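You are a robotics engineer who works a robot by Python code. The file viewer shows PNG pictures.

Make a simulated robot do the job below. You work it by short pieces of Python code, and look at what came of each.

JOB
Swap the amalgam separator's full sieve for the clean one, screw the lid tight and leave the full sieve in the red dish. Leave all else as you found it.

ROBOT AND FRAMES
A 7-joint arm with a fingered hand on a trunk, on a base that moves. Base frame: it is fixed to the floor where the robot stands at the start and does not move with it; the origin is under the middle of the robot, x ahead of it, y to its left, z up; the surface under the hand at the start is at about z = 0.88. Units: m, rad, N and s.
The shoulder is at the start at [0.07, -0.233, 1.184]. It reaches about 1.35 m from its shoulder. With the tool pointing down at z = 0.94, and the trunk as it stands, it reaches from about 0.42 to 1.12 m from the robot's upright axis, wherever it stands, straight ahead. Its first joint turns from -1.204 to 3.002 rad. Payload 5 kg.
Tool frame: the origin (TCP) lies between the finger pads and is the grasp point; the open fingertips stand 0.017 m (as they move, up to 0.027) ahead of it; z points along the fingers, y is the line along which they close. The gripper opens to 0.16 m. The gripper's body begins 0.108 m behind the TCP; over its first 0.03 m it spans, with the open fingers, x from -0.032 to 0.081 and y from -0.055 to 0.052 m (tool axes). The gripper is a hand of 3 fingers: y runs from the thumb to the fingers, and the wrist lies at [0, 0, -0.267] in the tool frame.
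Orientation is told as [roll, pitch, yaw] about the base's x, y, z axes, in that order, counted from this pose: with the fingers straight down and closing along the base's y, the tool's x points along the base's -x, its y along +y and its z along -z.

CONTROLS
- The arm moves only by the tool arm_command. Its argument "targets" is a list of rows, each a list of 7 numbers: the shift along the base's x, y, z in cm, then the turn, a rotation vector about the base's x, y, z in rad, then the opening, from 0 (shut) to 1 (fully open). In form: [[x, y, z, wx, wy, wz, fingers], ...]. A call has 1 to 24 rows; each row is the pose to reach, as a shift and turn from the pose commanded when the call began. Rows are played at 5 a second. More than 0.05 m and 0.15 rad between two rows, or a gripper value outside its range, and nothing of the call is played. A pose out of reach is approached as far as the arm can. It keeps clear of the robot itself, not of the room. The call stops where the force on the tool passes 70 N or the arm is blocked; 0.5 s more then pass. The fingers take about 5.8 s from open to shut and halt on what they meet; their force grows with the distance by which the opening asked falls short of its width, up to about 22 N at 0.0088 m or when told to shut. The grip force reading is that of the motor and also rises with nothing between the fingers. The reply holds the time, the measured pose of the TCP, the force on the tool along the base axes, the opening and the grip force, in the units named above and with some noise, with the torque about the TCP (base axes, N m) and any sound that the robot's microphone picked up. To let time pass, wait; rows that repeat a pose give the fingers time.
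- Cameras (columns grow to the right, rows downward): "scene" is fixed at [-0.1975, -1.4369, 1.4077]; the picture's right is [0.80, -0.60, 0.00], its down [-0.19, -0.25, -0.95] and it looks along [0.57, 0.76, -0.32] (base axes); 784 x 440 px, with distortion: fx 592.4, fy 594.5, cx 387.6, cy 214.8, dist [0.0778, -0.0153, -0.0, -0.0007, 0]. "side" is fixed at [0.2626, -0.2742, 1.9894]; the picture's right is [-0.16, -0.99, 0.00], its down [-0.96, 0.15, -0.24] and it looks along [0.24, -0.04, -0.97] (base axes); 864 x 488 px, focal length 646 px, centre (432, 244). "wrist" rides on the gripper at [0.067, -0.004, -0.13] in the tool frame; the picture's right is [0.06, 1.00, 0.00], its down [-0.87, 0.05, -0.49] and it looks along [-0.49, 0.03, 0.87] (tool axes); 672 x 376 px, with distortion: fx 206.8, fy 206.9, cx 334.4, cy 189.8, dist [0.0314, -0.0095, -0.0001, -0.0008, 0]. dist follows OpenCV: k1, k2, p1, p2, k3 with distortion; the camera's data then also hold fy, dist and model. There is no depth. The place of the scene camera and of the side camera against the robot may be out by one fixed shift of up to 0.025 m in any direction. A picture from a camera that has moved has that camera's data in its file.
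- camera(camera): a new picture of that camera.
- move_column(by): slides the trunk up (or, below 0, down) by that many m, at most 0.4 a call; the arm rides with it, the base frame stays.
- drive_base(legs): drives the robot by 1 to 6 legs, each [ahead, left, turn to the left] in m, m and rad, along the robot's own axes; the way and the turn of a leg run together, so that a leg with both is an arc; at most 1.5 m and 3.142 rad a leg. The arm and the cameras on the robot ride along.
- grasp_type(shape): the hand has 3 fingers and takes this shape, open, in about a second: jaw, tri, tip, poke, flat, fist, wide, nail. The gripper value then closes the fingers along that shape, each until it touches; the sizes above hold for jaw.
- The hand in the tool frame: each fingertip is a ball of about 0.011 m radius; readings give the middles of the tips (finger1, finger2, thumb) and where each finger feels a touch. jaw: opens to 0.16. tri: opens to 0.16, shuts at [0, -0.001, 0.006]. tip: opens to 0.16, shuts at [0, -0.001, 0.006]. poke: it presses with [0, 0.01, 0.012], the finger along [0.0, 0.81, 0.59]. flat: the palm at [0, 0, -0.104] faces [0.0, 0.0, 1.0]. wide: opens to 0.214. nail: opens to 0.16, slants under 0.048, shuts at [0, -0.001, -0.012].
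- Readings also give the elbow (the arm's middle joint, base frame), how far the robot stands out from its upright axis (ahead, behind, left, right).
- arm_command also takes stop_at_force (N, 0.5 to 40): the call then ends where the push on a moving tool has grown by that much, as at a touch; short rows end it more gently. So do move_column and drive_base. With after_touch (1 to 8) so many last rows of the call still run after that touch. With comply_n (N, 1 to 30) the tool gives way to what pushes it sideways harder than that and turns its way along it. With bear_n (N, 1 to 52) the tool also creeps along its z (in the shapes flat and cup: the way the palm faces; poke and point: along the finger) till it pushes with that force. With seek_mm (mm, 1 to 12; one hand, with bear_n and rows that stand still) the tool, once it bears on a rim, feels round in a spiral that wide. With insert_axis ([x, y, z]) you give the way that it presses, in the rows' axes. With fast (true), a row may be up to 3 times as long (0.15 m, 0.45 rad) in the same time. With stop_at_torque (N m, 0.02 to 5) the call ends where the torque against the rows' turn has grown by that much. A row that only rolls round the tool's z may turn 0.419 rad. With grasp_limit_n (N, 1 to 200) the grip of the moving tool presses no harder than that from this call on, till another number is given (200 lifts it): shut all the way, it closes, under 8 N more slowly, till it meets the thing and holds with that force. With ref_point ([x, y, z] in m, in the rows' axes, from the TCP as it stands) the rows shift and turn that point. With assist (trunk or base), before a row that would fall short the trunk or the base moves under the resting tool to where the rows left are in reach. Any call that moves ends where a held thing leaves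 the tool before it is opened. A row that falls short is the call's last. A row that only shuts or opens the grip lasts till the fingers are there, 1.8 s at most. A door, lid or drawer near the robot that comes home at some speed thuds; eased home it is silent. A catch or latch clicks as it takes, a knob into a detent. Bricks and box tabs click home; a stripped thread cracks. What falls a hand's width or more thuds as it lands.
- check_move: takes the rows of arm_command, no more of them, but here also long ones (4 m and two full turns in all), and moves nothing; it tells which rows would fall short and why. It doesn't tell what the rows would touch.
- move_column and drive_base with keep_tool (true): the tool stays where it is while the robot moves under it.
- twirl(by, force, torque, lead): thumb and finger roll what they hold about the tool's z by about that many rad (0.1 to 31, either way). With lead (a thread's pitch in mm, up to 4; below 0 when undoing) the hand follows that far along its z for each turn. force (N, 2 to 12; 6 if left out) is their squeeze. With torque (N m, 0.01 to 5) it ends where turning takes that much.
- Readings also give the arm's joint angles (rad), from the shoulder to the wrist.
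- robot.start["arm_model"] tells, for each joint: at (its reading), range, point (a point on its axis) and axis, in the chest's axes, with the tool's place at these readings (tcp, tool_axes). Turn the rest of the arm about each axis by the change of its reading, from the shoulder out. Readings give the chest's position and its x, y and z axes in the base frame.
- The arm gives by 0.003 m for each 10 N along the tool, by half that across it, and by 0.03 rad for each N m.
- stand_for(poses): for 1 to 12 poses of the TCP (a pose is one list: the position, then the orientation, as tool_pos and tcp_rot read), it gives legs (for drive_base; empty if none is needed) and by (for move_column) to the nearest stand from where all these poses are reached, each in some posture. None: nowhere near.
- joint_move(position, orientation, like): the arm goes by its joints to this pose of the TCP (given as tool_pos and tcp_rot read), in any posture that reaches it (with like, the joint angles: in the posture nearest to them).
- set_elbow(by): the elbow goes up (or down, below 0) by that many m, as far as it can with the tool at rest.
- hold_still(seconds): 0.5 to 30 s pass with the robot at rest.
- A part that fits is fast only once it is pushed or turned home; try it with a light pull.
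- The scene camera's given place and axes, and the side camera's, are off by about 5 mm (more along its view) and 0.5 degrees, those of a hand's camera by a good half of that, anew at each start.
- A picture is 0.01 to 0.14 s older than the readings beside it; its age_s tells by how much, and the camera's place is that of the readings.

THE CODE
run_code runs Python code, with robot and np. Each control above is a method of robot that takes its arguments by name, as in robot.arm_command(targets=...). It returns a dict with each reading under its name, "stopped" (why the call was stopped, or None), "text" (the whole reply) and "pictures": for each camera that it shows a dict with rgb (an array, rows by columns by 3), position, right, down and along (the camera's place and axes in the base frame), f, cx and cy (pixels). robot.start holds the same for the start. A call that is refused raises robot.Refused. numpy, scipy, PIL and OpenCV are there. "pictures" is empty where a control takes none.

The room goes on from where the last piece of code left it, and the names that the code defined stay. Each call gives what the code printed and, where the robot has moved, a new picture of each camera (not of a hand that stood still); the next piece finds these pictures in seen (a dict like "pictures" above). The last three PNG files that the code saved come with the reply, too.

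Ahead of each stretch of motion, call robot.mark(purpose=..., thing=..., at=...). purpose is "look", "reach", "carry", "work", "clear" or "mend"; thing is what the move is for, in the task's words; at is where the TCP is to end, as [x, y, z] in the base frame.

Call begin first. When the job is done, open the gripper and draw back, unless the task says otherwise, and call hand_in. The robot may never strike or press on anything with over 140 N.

Request:
begin()

```text
The code runs in /workdir/runs/start0.
t: 0.0
tool_pos: [0.6859, 0.107, 1.0903]
tcp_rot: [0.003, 0.002, 0.0]
contact_force: [0.5, 0.1, 0.6]
ft_torque: [0.01, 0.0, 0.0]
gripper_width: 0.1598
grip_force: 0.0
shape: jaw
fingertips: [[0.016, 0.0897, 0.0074], [-0.0151, 0.0898, 0.0069], [0.0002, -0.0916, 0.0047]]
joint angles: [2.108, 0.195, -1.714, 1.716, -1.461, 0.513, 1.51]
elbow: [0.5535, -0.3042, 1.4641]
trunk travel left (down, up): [-0.574, 0.366]
robot x, y, heading: [0.0023, 0.0001, 0.002]
stands out: [0.74, 0.28, 0.28, 0.379]
chest position: [0.0058, -0.0017, 1.1837]
chest axes: [[1.0, 0.0, -0.0046], [0.0, 1.0, 0.0018], [0.0046, -0.0018, 1.0]]
at 0 s; pictures: scene, wrist, side
```

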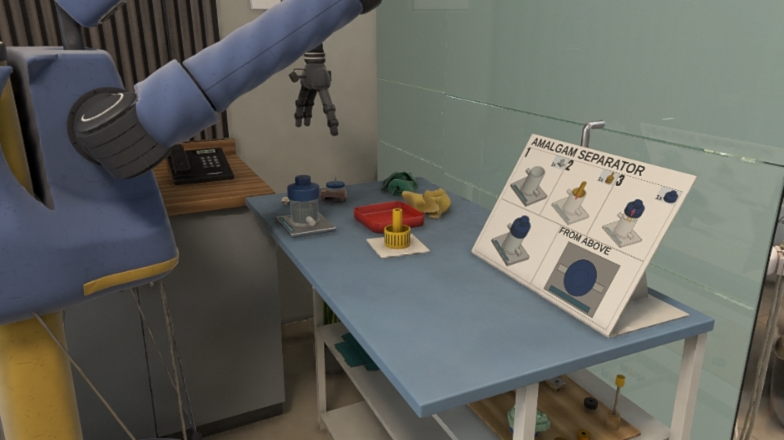

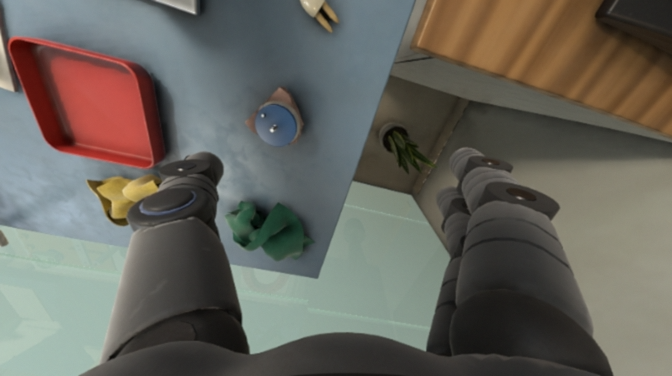

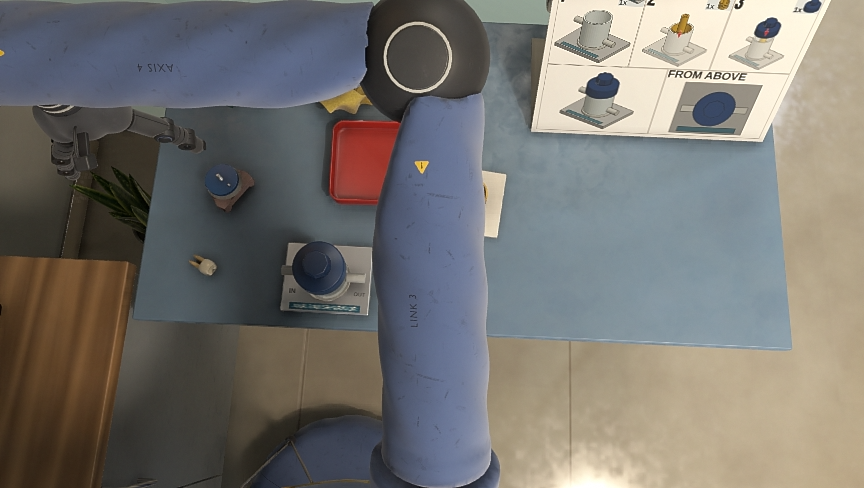

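```python
import cv2, numpy as np
from PIL import Image
S=robot.start
print(S.keys())
for k,p in S['pictures'].items():
    print(k,{a:(b if a!='rgb' else b.shape) for a,b in p.items()})
print(S['arm_model'])
def crop(p,box,s,name):
    im=Image.fromarray(p['rgb'] if isinstance(p,dict) else p).crop(box)
    im=im.resize((int(im.width*s),int(im.height*s)),Image.BICUBIC); im.save(name)
P=S['pictures']
crop(P['scene'],(260,160,460,270),6,'a.png')
crop(P['scene'],(460,120,720,350),5,'b.png')
crop(P['side'],(260,200,400,330),8,'c.png')
```

```text
dict_keys(['stopped', 'text', 't', 'tool_pos', 'tcp_rot', 'contact_force', 'ft_torque', 'gripper_width', 'grip_force', 'shape', 'fingertips', 'joint angles', 'elbow', 'trunk travel left (down, up)', 'robot x, y, heading', 'stands out', 'chest position', 'chest axes', 'pictures', 'arm_model'])
scene {'position': array([-0.1975, -1.4369,  1.4077]), 'right': array([ 0.7991, -0.6012,  0.    ]), 'down': array([-0.1896, -0.252 , -0.949 ]), 'along': array([ 0.5705,  0.7583, -0.3154]), 'f': 592.4, 'cx': 387.6, 'cy': 214.8, 'fy': 594.5, 'dist': array([ 0.0778, -0.0153, -0.    , -0.0007,  0.    ]), 'model': 'radial', 'age_s': 0.102, 'rgb': (440, 784, 3)}
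wrist {'position': array([0.6194, 0.1012, 1.2206]), 'right': array([-0.0633,  0.998 ,  0.001 ]), 'down': array([0.8705, 0.0547, 0.489 ]), 'along': array([ 0.488 ,  0.0318, -0.8723]), 'f': 206.8, 'cx': 334.4, 'cy': 189.8, 'fy': 206.9, 'dist': array([ 0.0314, -0.0095, -0.0001, -0.0008,  0.    ]), 'model': 'radial', 'age_s': 0.042, 'rgb': (376, 672, 3)}
side {'position': array([ 0.2626, -0.2742,  1.9894]), 'right': array([-0.1554, -0.9878,  0.    ]), 'down': array([-0.9586,  0.1508, -0.2415]), 'along': array([ 0.2386, -0.0375, -0.9704]), 'f': 645.8, 'cx': 432.0, 'cy': 244.0, 'age_s': 0.053, 'rgb': (488, 864, 3)}
{'at': [2.10853, 0.19618, -1.71391, 1.71548, -1.46102, 0.5126, 1.50971], 'range': [[-1.15192, 2.96706], [-0.40143, 2.56563], [-2.56563, 2.56563], [0.03491, 2.51327], [-1.46608, 1.46608], [-2.00713, 2.00713], [-3.00197, 3.00197]], 'point': [[0.0645, -0.1431, 0.0011], [0.0645, -0.2311, 0.0013], [0.206, -0.2638, 0.0866], [0.5453, -0.3034, 0.2849], [0.6268, 0.114, 0.2624], [0.6736, 0.1109, 0.1807], [0.674, 0.1108, 0.1257]], 'axis': [[0.0, -1.0, 0.0018], [0.5162, -0.0015, -0.8565], [0.8401, -0.1939, 0.5066], [-0.4871, 0.1414, 0.8618], [0.8657, -0.052, 0.4978], [0.0611, 0.9981, -0.0021], [0.0083, -0.0026, -1.0]], 'slides': [False, False, False, False, False, False, False], 'tcp': [0.6758, 0.1102, -0.086], 'tool_axes': [[-1.0, 0.0, -0.0083], [0.0, 1.0, -0.0026], [0.0083, -0.0026, -1.0]]}
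at 0 s; pictures: a.png, b.png, c.png
```

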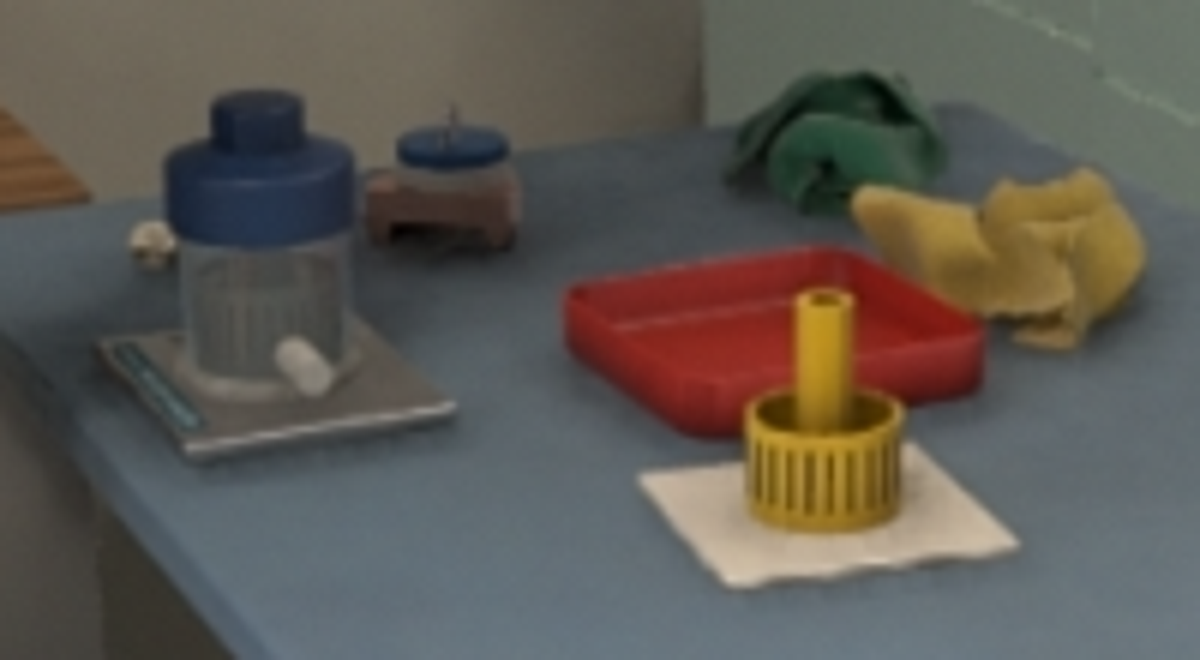

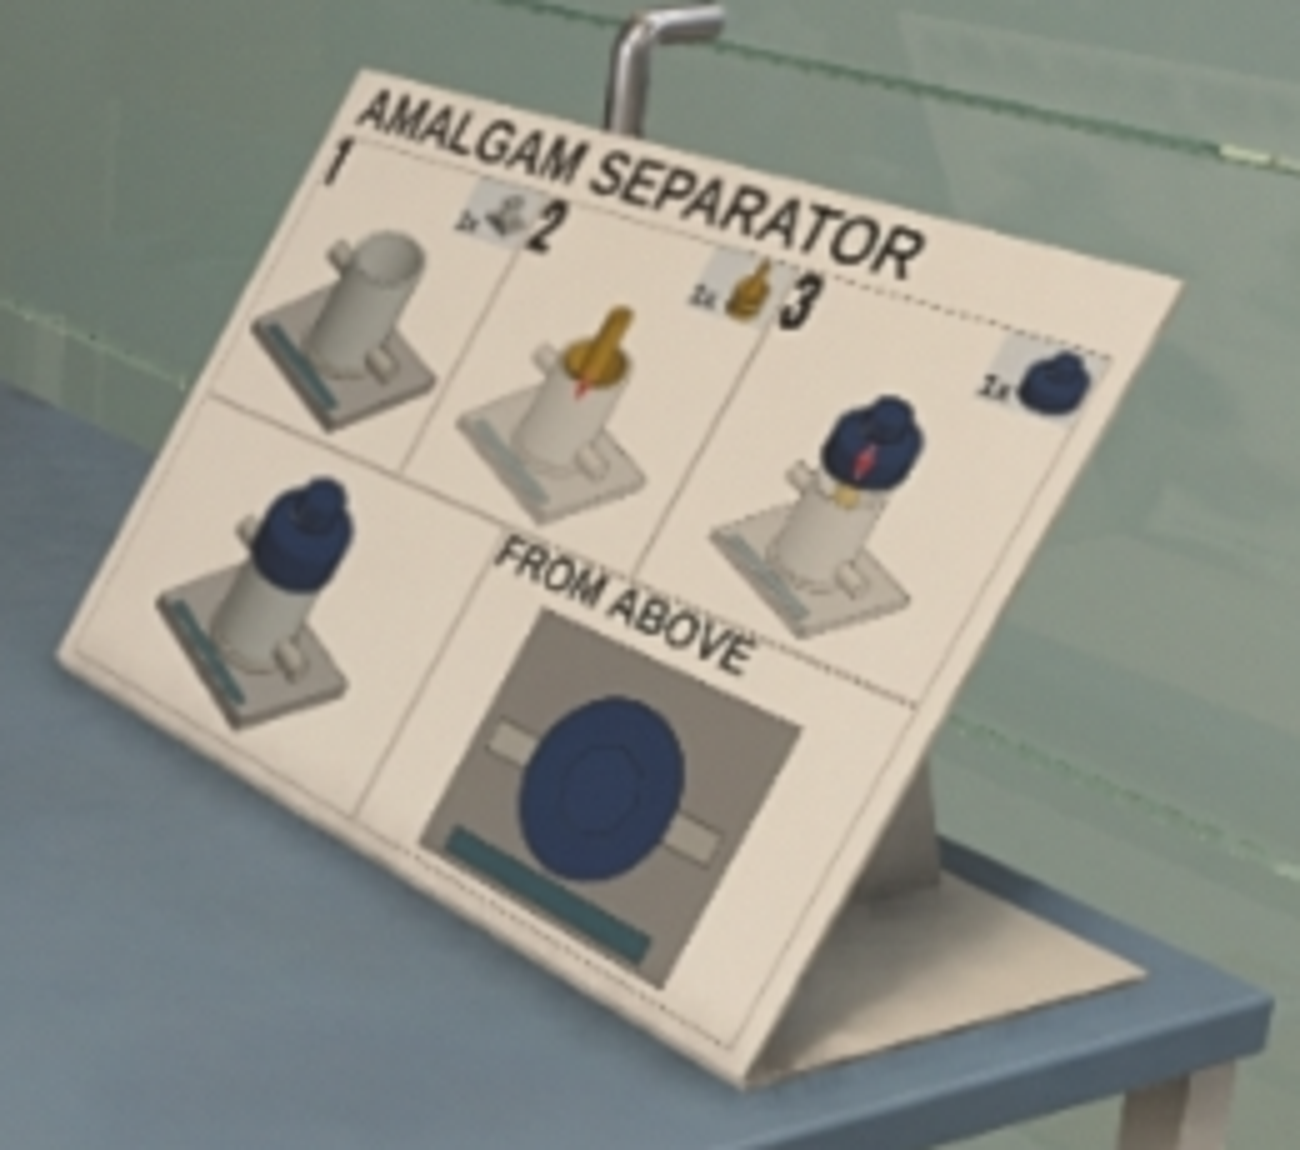

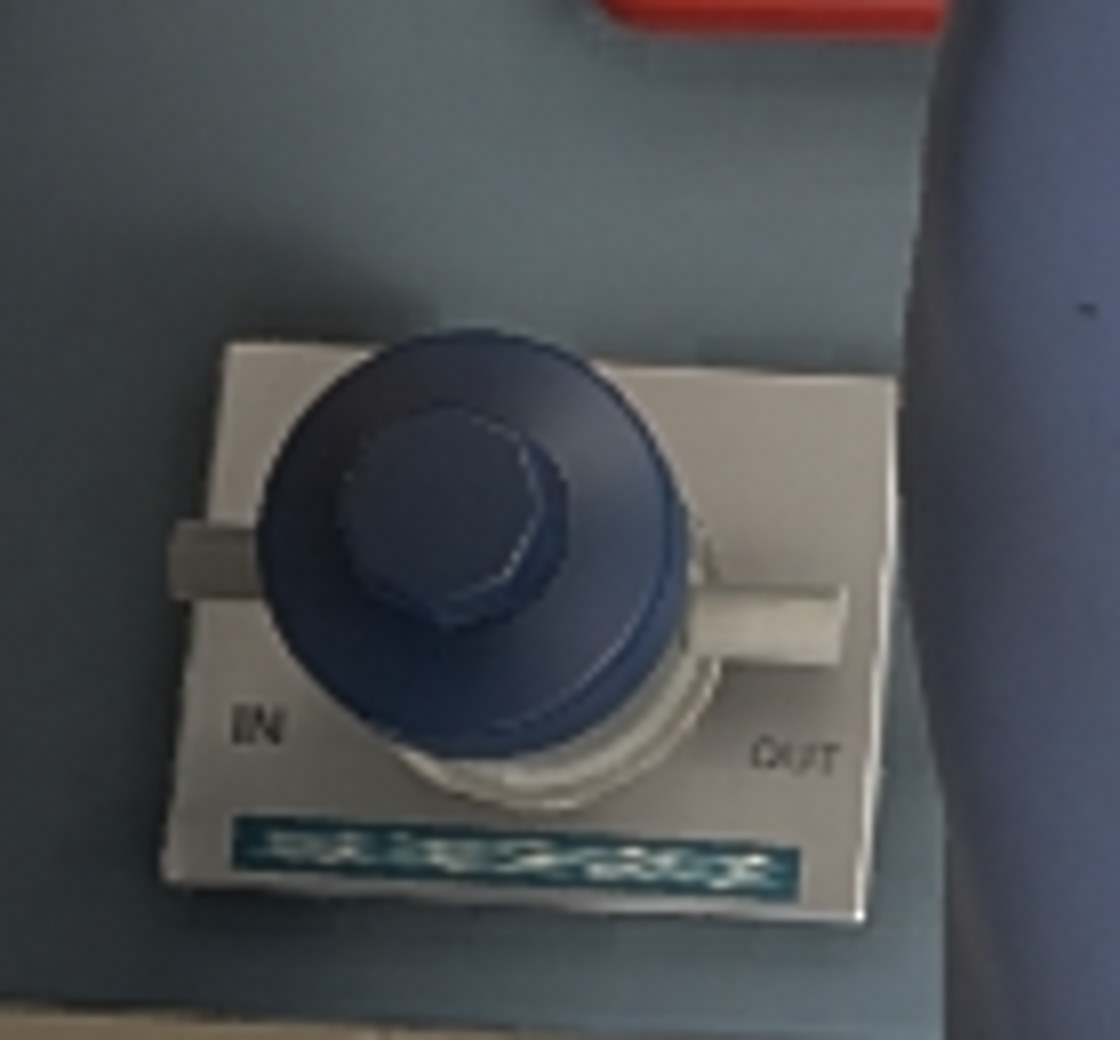

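```python
def avg(cam,n=6):
    ps=[robot.camera(camera=cam)['pictures'][cam] for _ in range(n)]
    p=dict(ps[-1]); p['rgb']=np.mean([q['rgb'].astype(float) for q in ps],0).round().astype(np.uint8)
    for k in ['position','right','down','along']: p[k]=np.mean([q[k] for q in ps],0)
    return p
def K(p): return np.array([[p['f'],0,p['cx']],[0,p.get('fy',p['f']),p['cy']],[0,0,1.]])
def Rm(p): return np.array([p['right'],p['down'],p['along']])
def ray(p,uv):
    d=np.array(p.get('dist',np.zeros(5)),float)
    x=cv2.undistortPoints(np.array([[uv]],float),K(p),d)[0,0]
    v=Rm(p).T@np.array([x[0],x[1],1]); return np.array(p['position']),v/np.linalg.norm(v)
def proj(p,X):
    X=np.atleast_2d(X).astype(float); c=(X-p['position'])@Rm(p).T
    d=np.array(p.get('dist',np.zeros(5)),float)
    return cv2.projectPoints(c,np.zeros(3),np.zeros(3),K(p),d)[0][:,0]
def onz(p,uv,z):
    o,v=ray(p,uv); return o+v*(z-o[2])/v[2]
def tri(*obs):
    A=np.zeros((3,3));b=np.zeros(3);rs=[]
    for p,uv in obs:
        o,v=ray(p,uv);M=np.eye(3)-np.outer(v,v);A+=M;b+=M@o;rs.append((o,M))
    X=np.linalg.solve(A,b); return X.round(4),[round(float(np.linalg.norm(M@(X-o))),4) for o,M in rs]
A0={c:avg(c) for c in ['scene','side','wrist']}
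sc,sd,wr=A0['scene'],A0['side'],A0['wrist']
crop(sc,(270,165,350,245),14,'a.png')
crop(sd,(270,230,380,325),11,'b.png')
crop(wr,(0,0,336,300),3.5,'c.png')
```

```text
at 0 s; pictures: a.png, b.png, c.png
```

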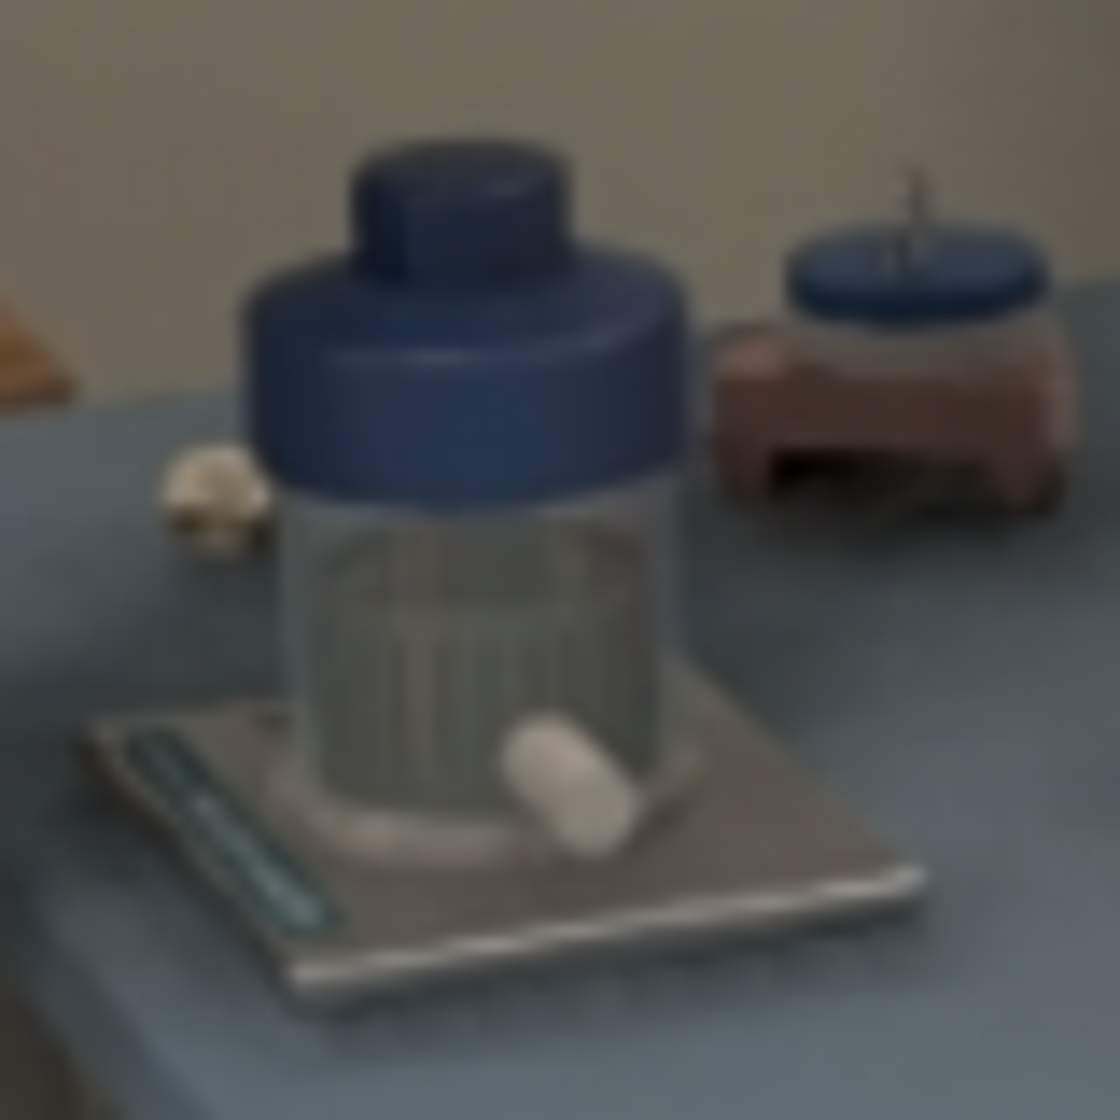

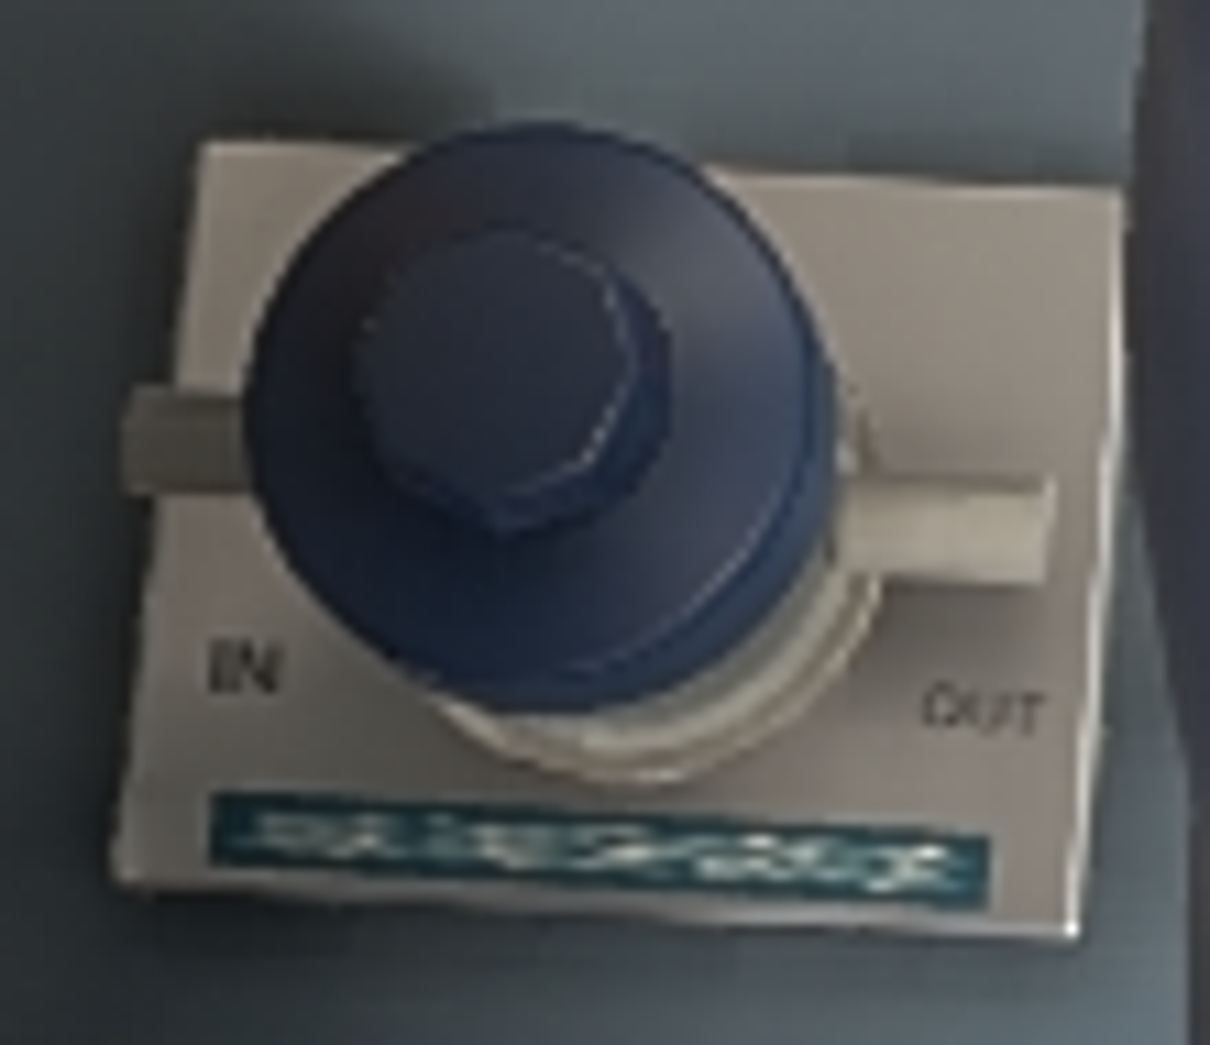

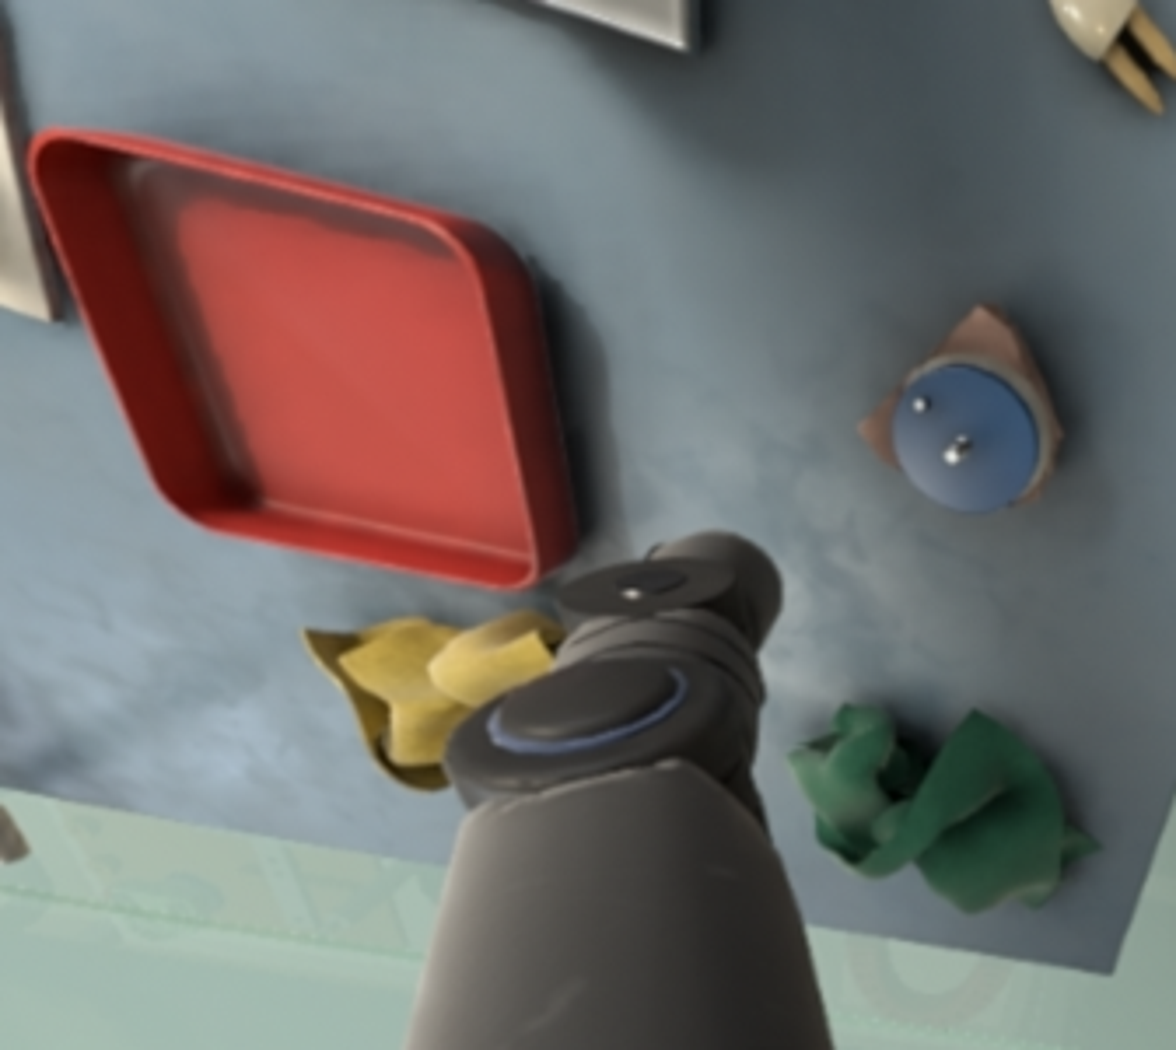

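```python
def c2(box0,s): return lambda X,Y:(box0[0]+X/s-.5,box0[1]+Y/s-.5)
a=c2((270,165),14);b=c2((270,230),11);c=c2((0,0),3.5)
print('knob top',tri((sc,a(460,168)),(sd,b(497,364))))
print('plate near right',tri((sc,a(298,972)),(sd,b(1074,932))))
print('plate far right',tri((sc,a(922,872)),(sd,b(1120,190))))
print('plate near left',tri((sc,a(85,722)),(sd,b(115,880))))
print('plate far left',tri((wr,c(688,46)),(sd,b(203,145))))
print('pin top',tri((sc,a(915,178)),(wr,c(953,455))))
print('table corner',tri((wr,c(1112,974)),(sc,(420,177))), onz(wr,c(1112,974),.88))
print('table corner near left',tri((sd,(133,318)),(sc,(246,198))))
print('table corner near right',tri((sd,(791,348)),(sc,(420,405))))
crop(sc,(345,190,440,265),12,'a.png')
crop(sd,(310,105,520,255),6,'b.png')
crop(sd,(10,90,270,290),5,'c.png')
```

```text
knob top (array([ 0.5051, -0.1319,  1.0219]), [0.0061, 0.0061])
plate near right (array([ 0.4325, -0.1916,  0.9004]), [0.0066, 0.0066])
plate far right (array([ 0.5477, -0.2143,  0.9003]), [0.0064, 0.0064])
plate near left (array([ 0.4638, -0.0471,  0.9018]), [0.0072, 0.0072])
plate far left (array([ 0.5709, -0.0677,  0.8971]), [0.0019, 0.0019])
pin top (array([0.6943, 0.0223, 0.9555]), [0.0089, 0.0089])
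table corner (array([1.0796, 0.0844, 0.8774]), [0.01, 0.01]) [1.06020451 0.08717957 0.88      ]
table corner near left (array([0.4916, 0.2059, 0.8864]), [0.0078, 0.0078])
table corner near right (array([ 0.2644, -0.8912,  0.8874]), [0.0049, 0.0049])
at 0 s; pictures: a.png, b.png, c.png
```

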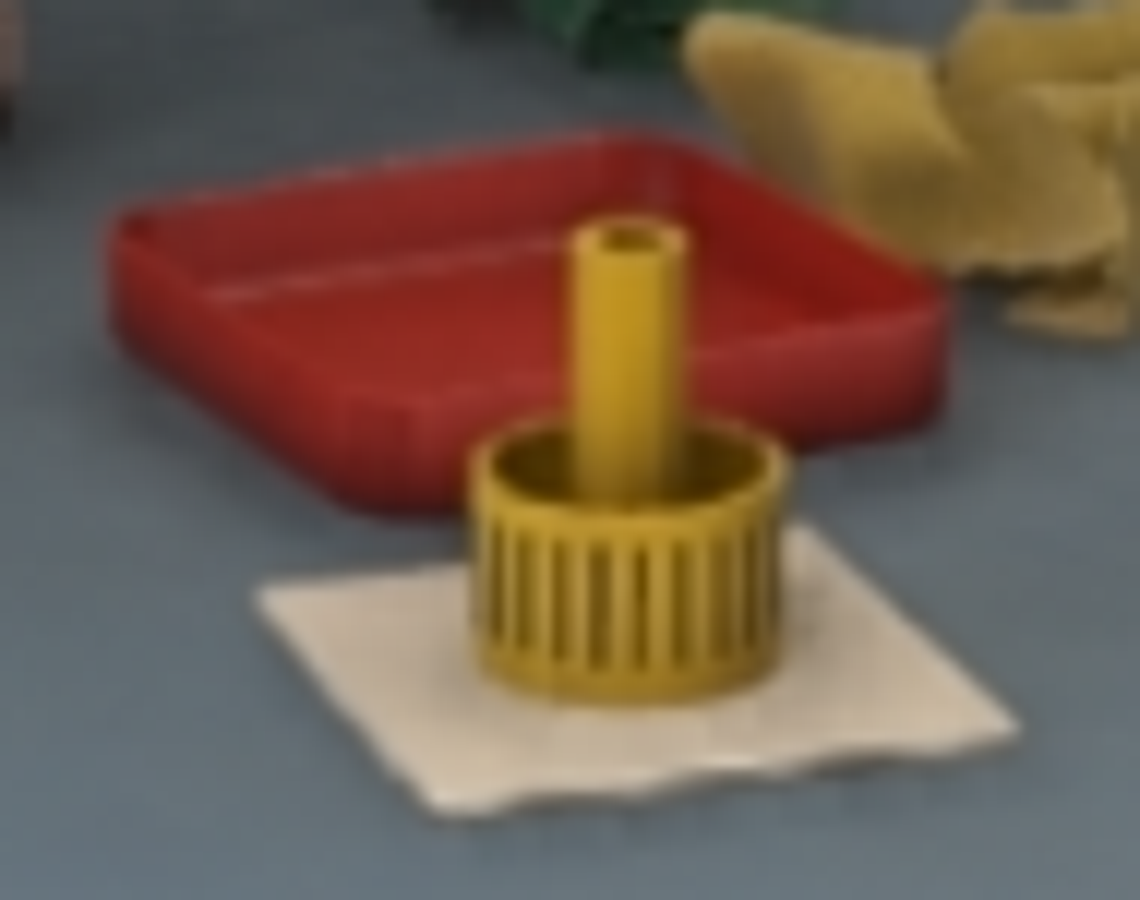

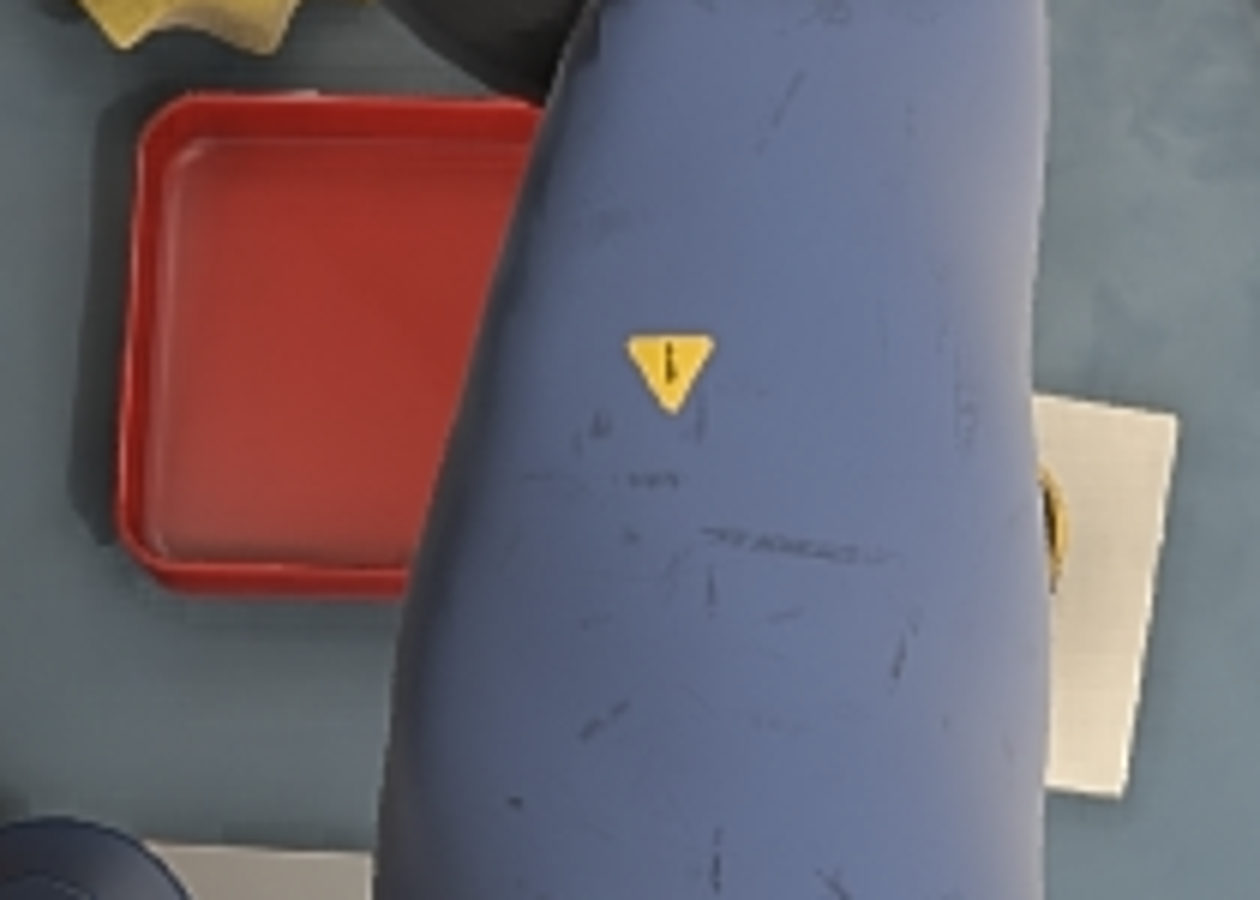

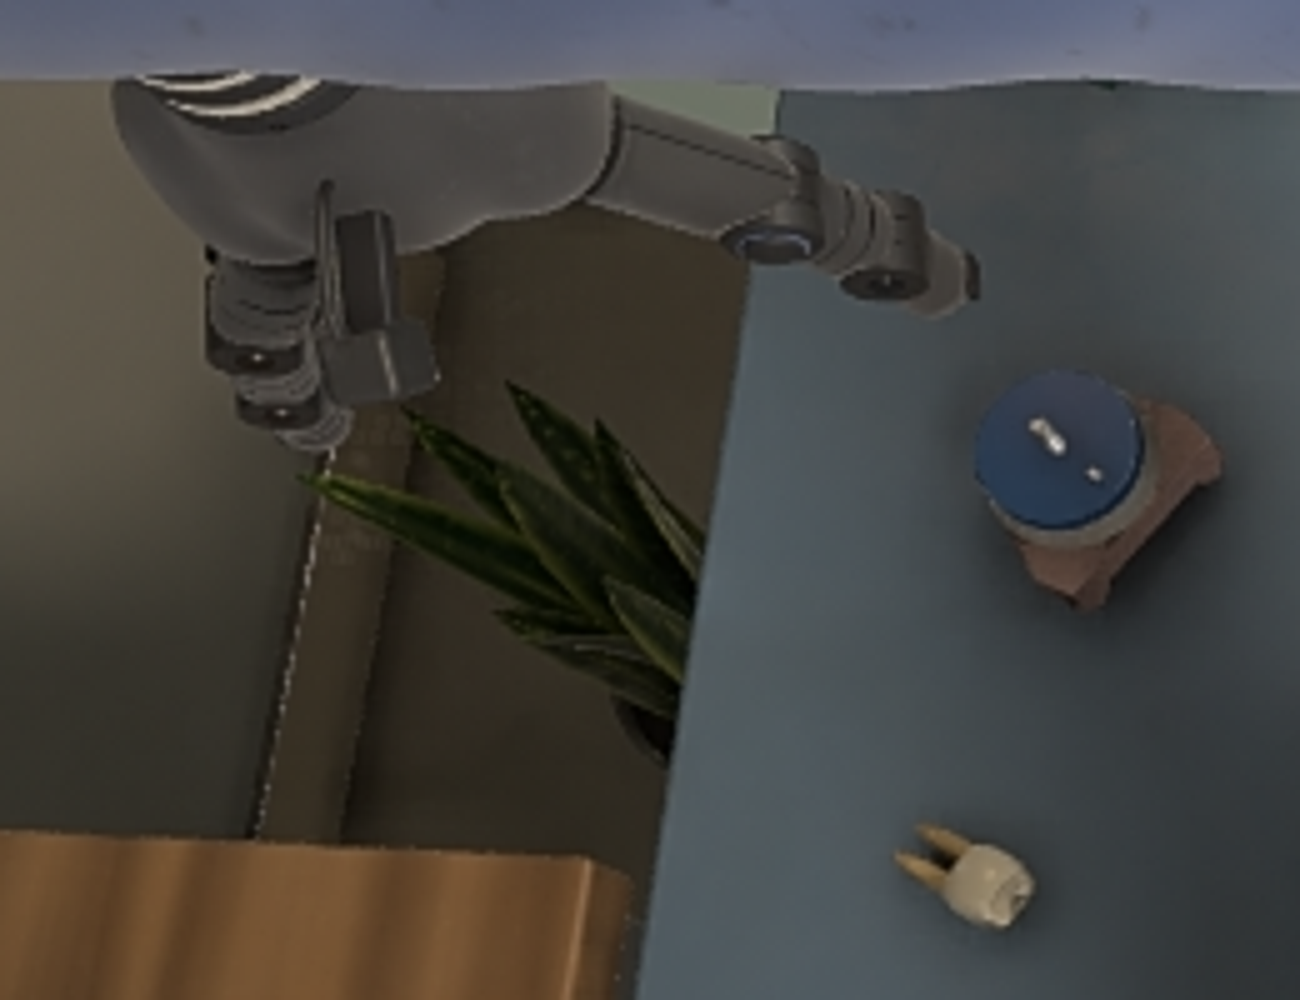

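```python
from scipy.spatial.transform import Rotation as Ro
p0=np.array(S['tool_pos'])
def row(p,yaw,g): return list((np.array(p)-p0)*100)+[0,0,yaw,g]
for y0 in [-0.6,-0.9,-1.2,-1.5]:
    r=robot.check_move(targets=[row([.505,-.132,1.09],y0,.7),row([.505,-.132,1.0],y0,.7)])
    print(y0,r['text'])
r=robot.check_move(targets=[row([.505,-.132,1.09],-.6,.7)]+[row([.505,-.132,1.0],y,.7) for y in np.arange(-.6,6,.4)])
print(r)
a=c2((345,190),12)
for z in [.885,.89]:
    print('sieve base',onz(sc,a(627,650),z+.002))
print(onz(sc,a(530,270),.915))
```

```text
-0.6 every row is in reach
fingertips at the last pose, as now bent (base frame): [[0.542, -0.049, 0.994], [0.567, -0.066, 0.994], [0.452, -0.208, 0.996]]
-0.9 every row is in reach
fingertips at the last pose, as now bent (base frame): [[0.565, -0.064, 0.994], [0.584, -0.087, 0.994], [0.432, -0.189, 0.996]]
-1.2 every row is in reach
fingertips at the last pose, as now bent (base frame): [[0.582, -0.085, 0.994], [0.593, -0.113, 0.994], [0.418, -0.165, 0.996]]
-1.5 would fall short: row 1, 2 (row 1: joint 5, 7 at its end (1 is at the shoulder); short by 0.03 m and 0.157 rad; another posture of the arm reaches the last pose; with assist the robot looks for a place from which the rows are in reach)
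fingertips at the last pose, as now bent (base frame): [[0.593, -0.11, 0.994], [0.595, -0.14, 0.994], [0.412, -0.138, 0.996]]
{'stopped': None, 'text': 'would fall short: row 16, 17, 18 (row 16: joint 7 at its end (1 is at the shoulder); short by 0.001 m and 0.244 rad; another posture of the arm reaches the last pose; with assist the robot looks for a place from which the rows are in reach)\nfingertips at the last pose, as now bent (base frame): [[0.532, -0.045, 0.994], [0.559, -0.059, 0.994], [0.461, -0.213, 0.996]]', 'would fall short': 'row 16, 17, 18 (row 16: joint 7 at its end (1 is at the shoulder); short by 0.001 m and 0.244 rad; another posture of the arm reaches the last pose; with assist the robot looks for a place from which the rows are in reach)', 'fingertips at the last pose, as now bent (base frame)': [[0.532, -0.045, 0.994], [0.559, -0.059, 0.994], [0.461, -0.213, 0.996]], 'pictures': {}}
sieve base [ 0.62882484 -0.3755669   0.887     ]
sieve base [ 0.62089009 -0.38575831  0.892     ]
[ 0.71020889 -0.23513306  0.915     ]
at 0 s; pictures: scene, wrist, side
```

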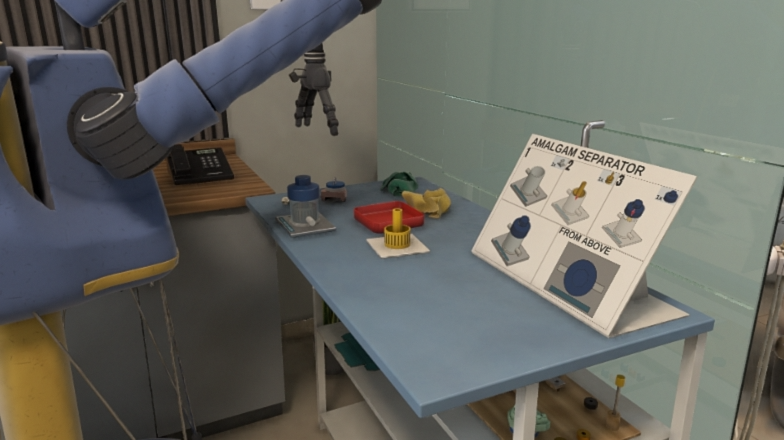

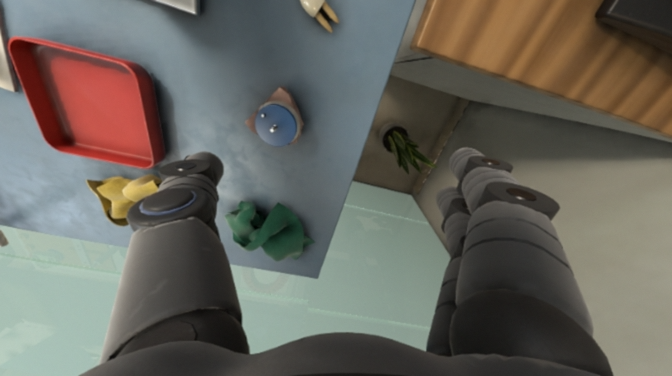

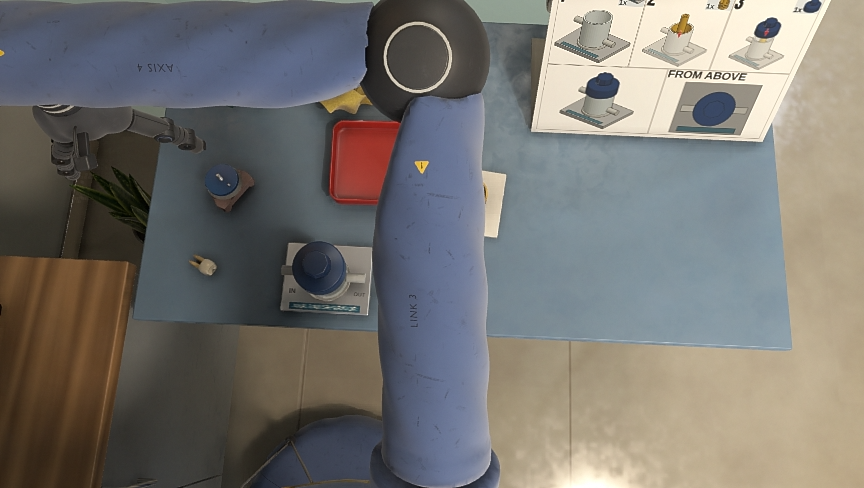

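```python
from scipy.interpolate import PchipInterpolator
cmd=np.array([.686,.107,1.090,0.,1.])  # x y z yaw grip, as commanded
LOG=[]
def show(r):
    LOG.append(r)
    for k in ['stopped','t','tool_pos','tcp_rot','contact_force','ft_torque','gripper_width','grip_force','fingertips','joint angles']:
        pass
    print(r['text'])
def path(wps,step=.035,astep=.12,nmin=3,start=None):
    W=np.array([cmd if start is None else start]+[list(w) for w in wps],float)
    seg=lambda D:np.maximum(np.linalg.norm(D[:,:3],axis=1)/step,np.abs(D[:,3])/astep)
    s=np.r_[0,np.cumsum(np.maximum(seg(np.diff(W,axis=0)),1e-3))]
    f=PchipInterpolator(s,W); u=np.linspace(0,s[-1],600); Q=f(u)
    L=np.r_[0,np.cumsum(seg(np.diff(Q,axis=0))+1e-9)]
    n=int(min(24,max(nmin,np.ceil(L[-1])+2)))
    w=np.ones(n)
    if n>=5: w[[0,-1]]=.35; w[[1,-2]]=.75
    elif n>=3: w[[0,-1]]=.6
    t=np.cumsum(w)/w.sum()*L[-1]
    return f(np.interp(t,L,u))
def rows(Q): return [[*((q[:3]-cmd[:3])*100).tolist(),0,0,float(q[3]-cmd[3]),float(np.clip(q[4],0,1))] for q in np.array(Q)]
def play(Q,**kw):
    global cmd
    Q=np.array(Q,float)
    r=robot.arm_command(targets=rows(Q),**kw); show(r)
    if r['stopped'] is None and 'bear_n' not in kw and 'comply_n' not in kw: cmd=Q[-1].copy()
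    else:
        print('!! cmd must be re-synced'); cmd=Q[-1].copy(); cmd[:3]=r['tool_pos']
        y=r['tcp_rot'][2]; est=1.7-r['joint angles'][6]
        cmd[3]=y+2*np.pi*np.round((est-y)/(2*np.pi))
    print('cmd',cmd.round(4))
    return r
Q=path([[.505,-.13,1.085,-1.0,.7]])
print(len(Q),robot.check_move(targets=rows(Q))['text'])
robot.mark(purpose='reach',thing='lid',at=[.505,-.13,1.085])
r=play(Q)
A1={c:avg(c) for c in ['scene','side','wrist']}; R1=r
crop(A1['wrist'],(0,0,672,376),2.2,'a.png')
```

```text
11 every row is in reach
fingertips at the last pose, as now bent (base frame): [[0.571, -0.068, 1.08], [0.588, -0.094, 1.08], [0.426, -0.179, 1.082]]
t: 3.3
tool_pos: [0.5043, -0.131, 1.0882]
tcp_rot: [0.001, -0.002, -0.998]
contact_force: [-0.3, 0.3, 0.6]
ft_torque: [0.03, -0.02, 0.0]
gripper_width: 0.1109
grip_force: 0.1
shape: jaw
fingertips: [[0.0157, 0.066, 0.0051], [-0.0159, 0.0656, 0.0064], [0.0001, -0.0686, 0.0049]]
joint angles: [2.41, 0.651, -1.887, 2.36, -1.248, 0.609, 2.698]
elbow: [0.3895, -0.5446, 1.5251]
joints allow a turn about the tool's z of: [0.175, -5.585]
trunk travel left (down, up): [-0.574, 0.366]
robot x, y, heading: [0.0023, 0.0001, 0.002]
stands out: [0.597, 0.28, 0.28, 0.64]
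chest position: [0.0043, -0.0045, 1.1822]
chest axes: [[1.0, -0.0001, -0.0033], [0.0001, 1.0, 0.0036], [0.0033, -0.0036, 1.0]]
cmd [ 0.505 -0.13   1.085 -1.     0.7  ]
at 3 s; pictures: scene, wrist, side, a.png
```

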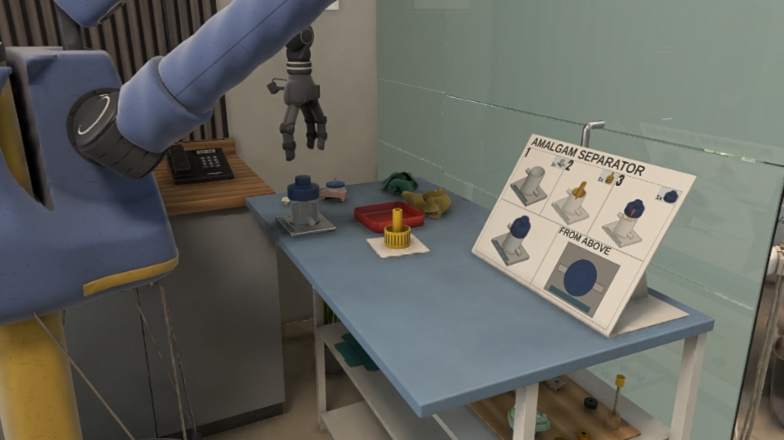

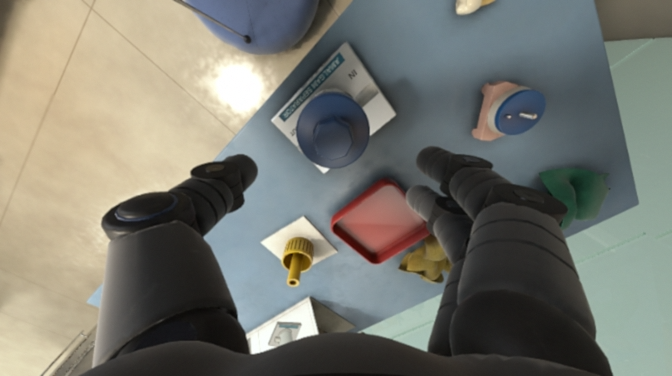

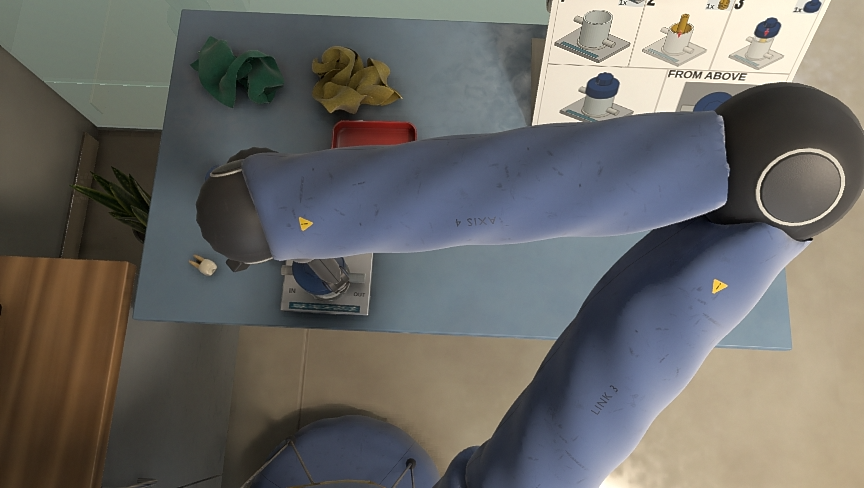

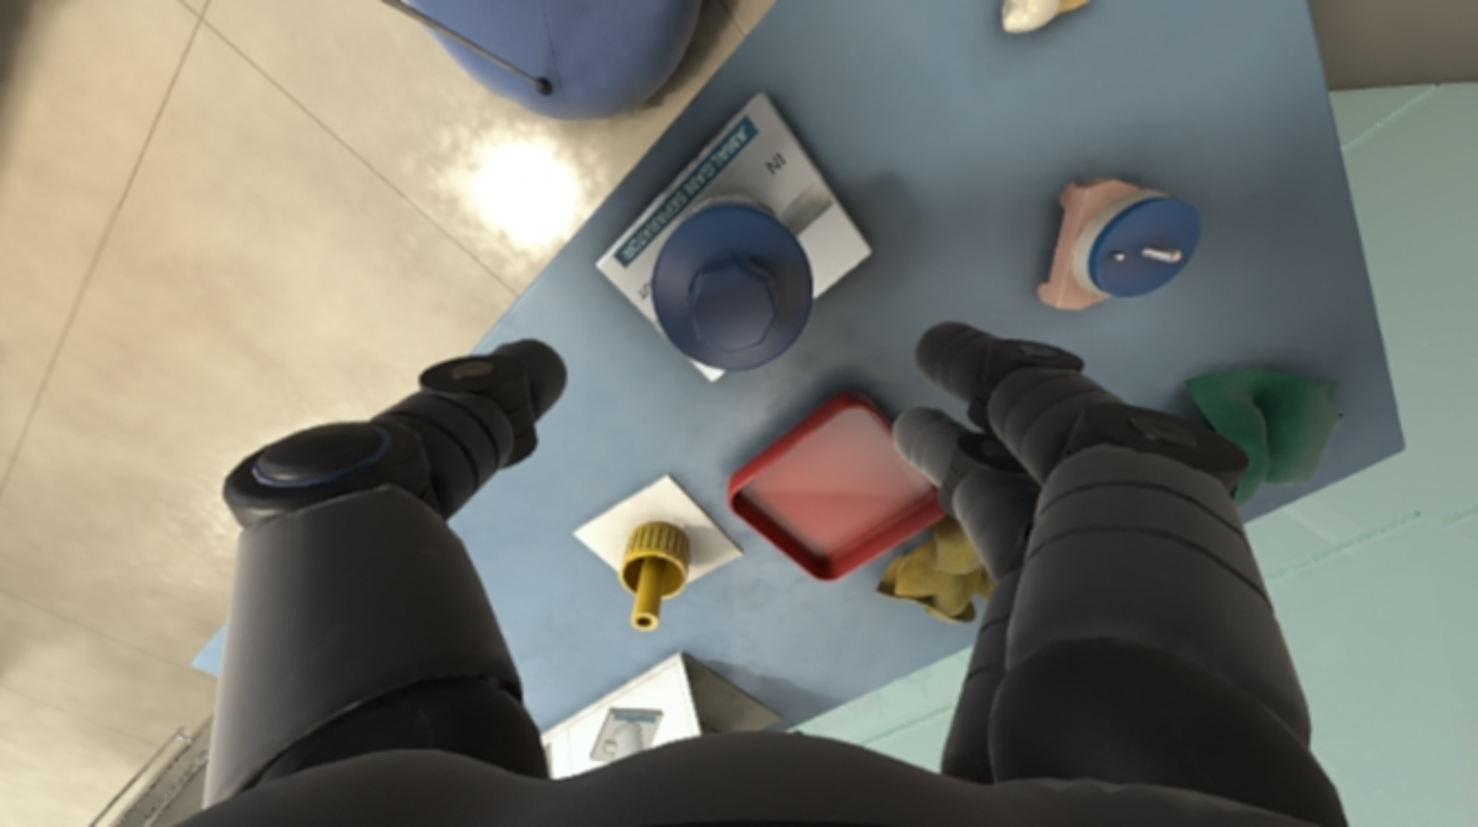

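```python
w1=A1['wrist']
crop(w1,(250,30,420,190),7,'a.png')
crop(w1,(245,170,445,305),6,'b.png')
crop(w1,(460,60,660,220),6,'c.png')
print(w1['position'],w1['along'])
```

```text
[ 0.4654 -0.0776  1.2175] [ 0.2919 -0.3981 -0.8697]
at 3 s; pictures: a.png, b.png, c.png
```

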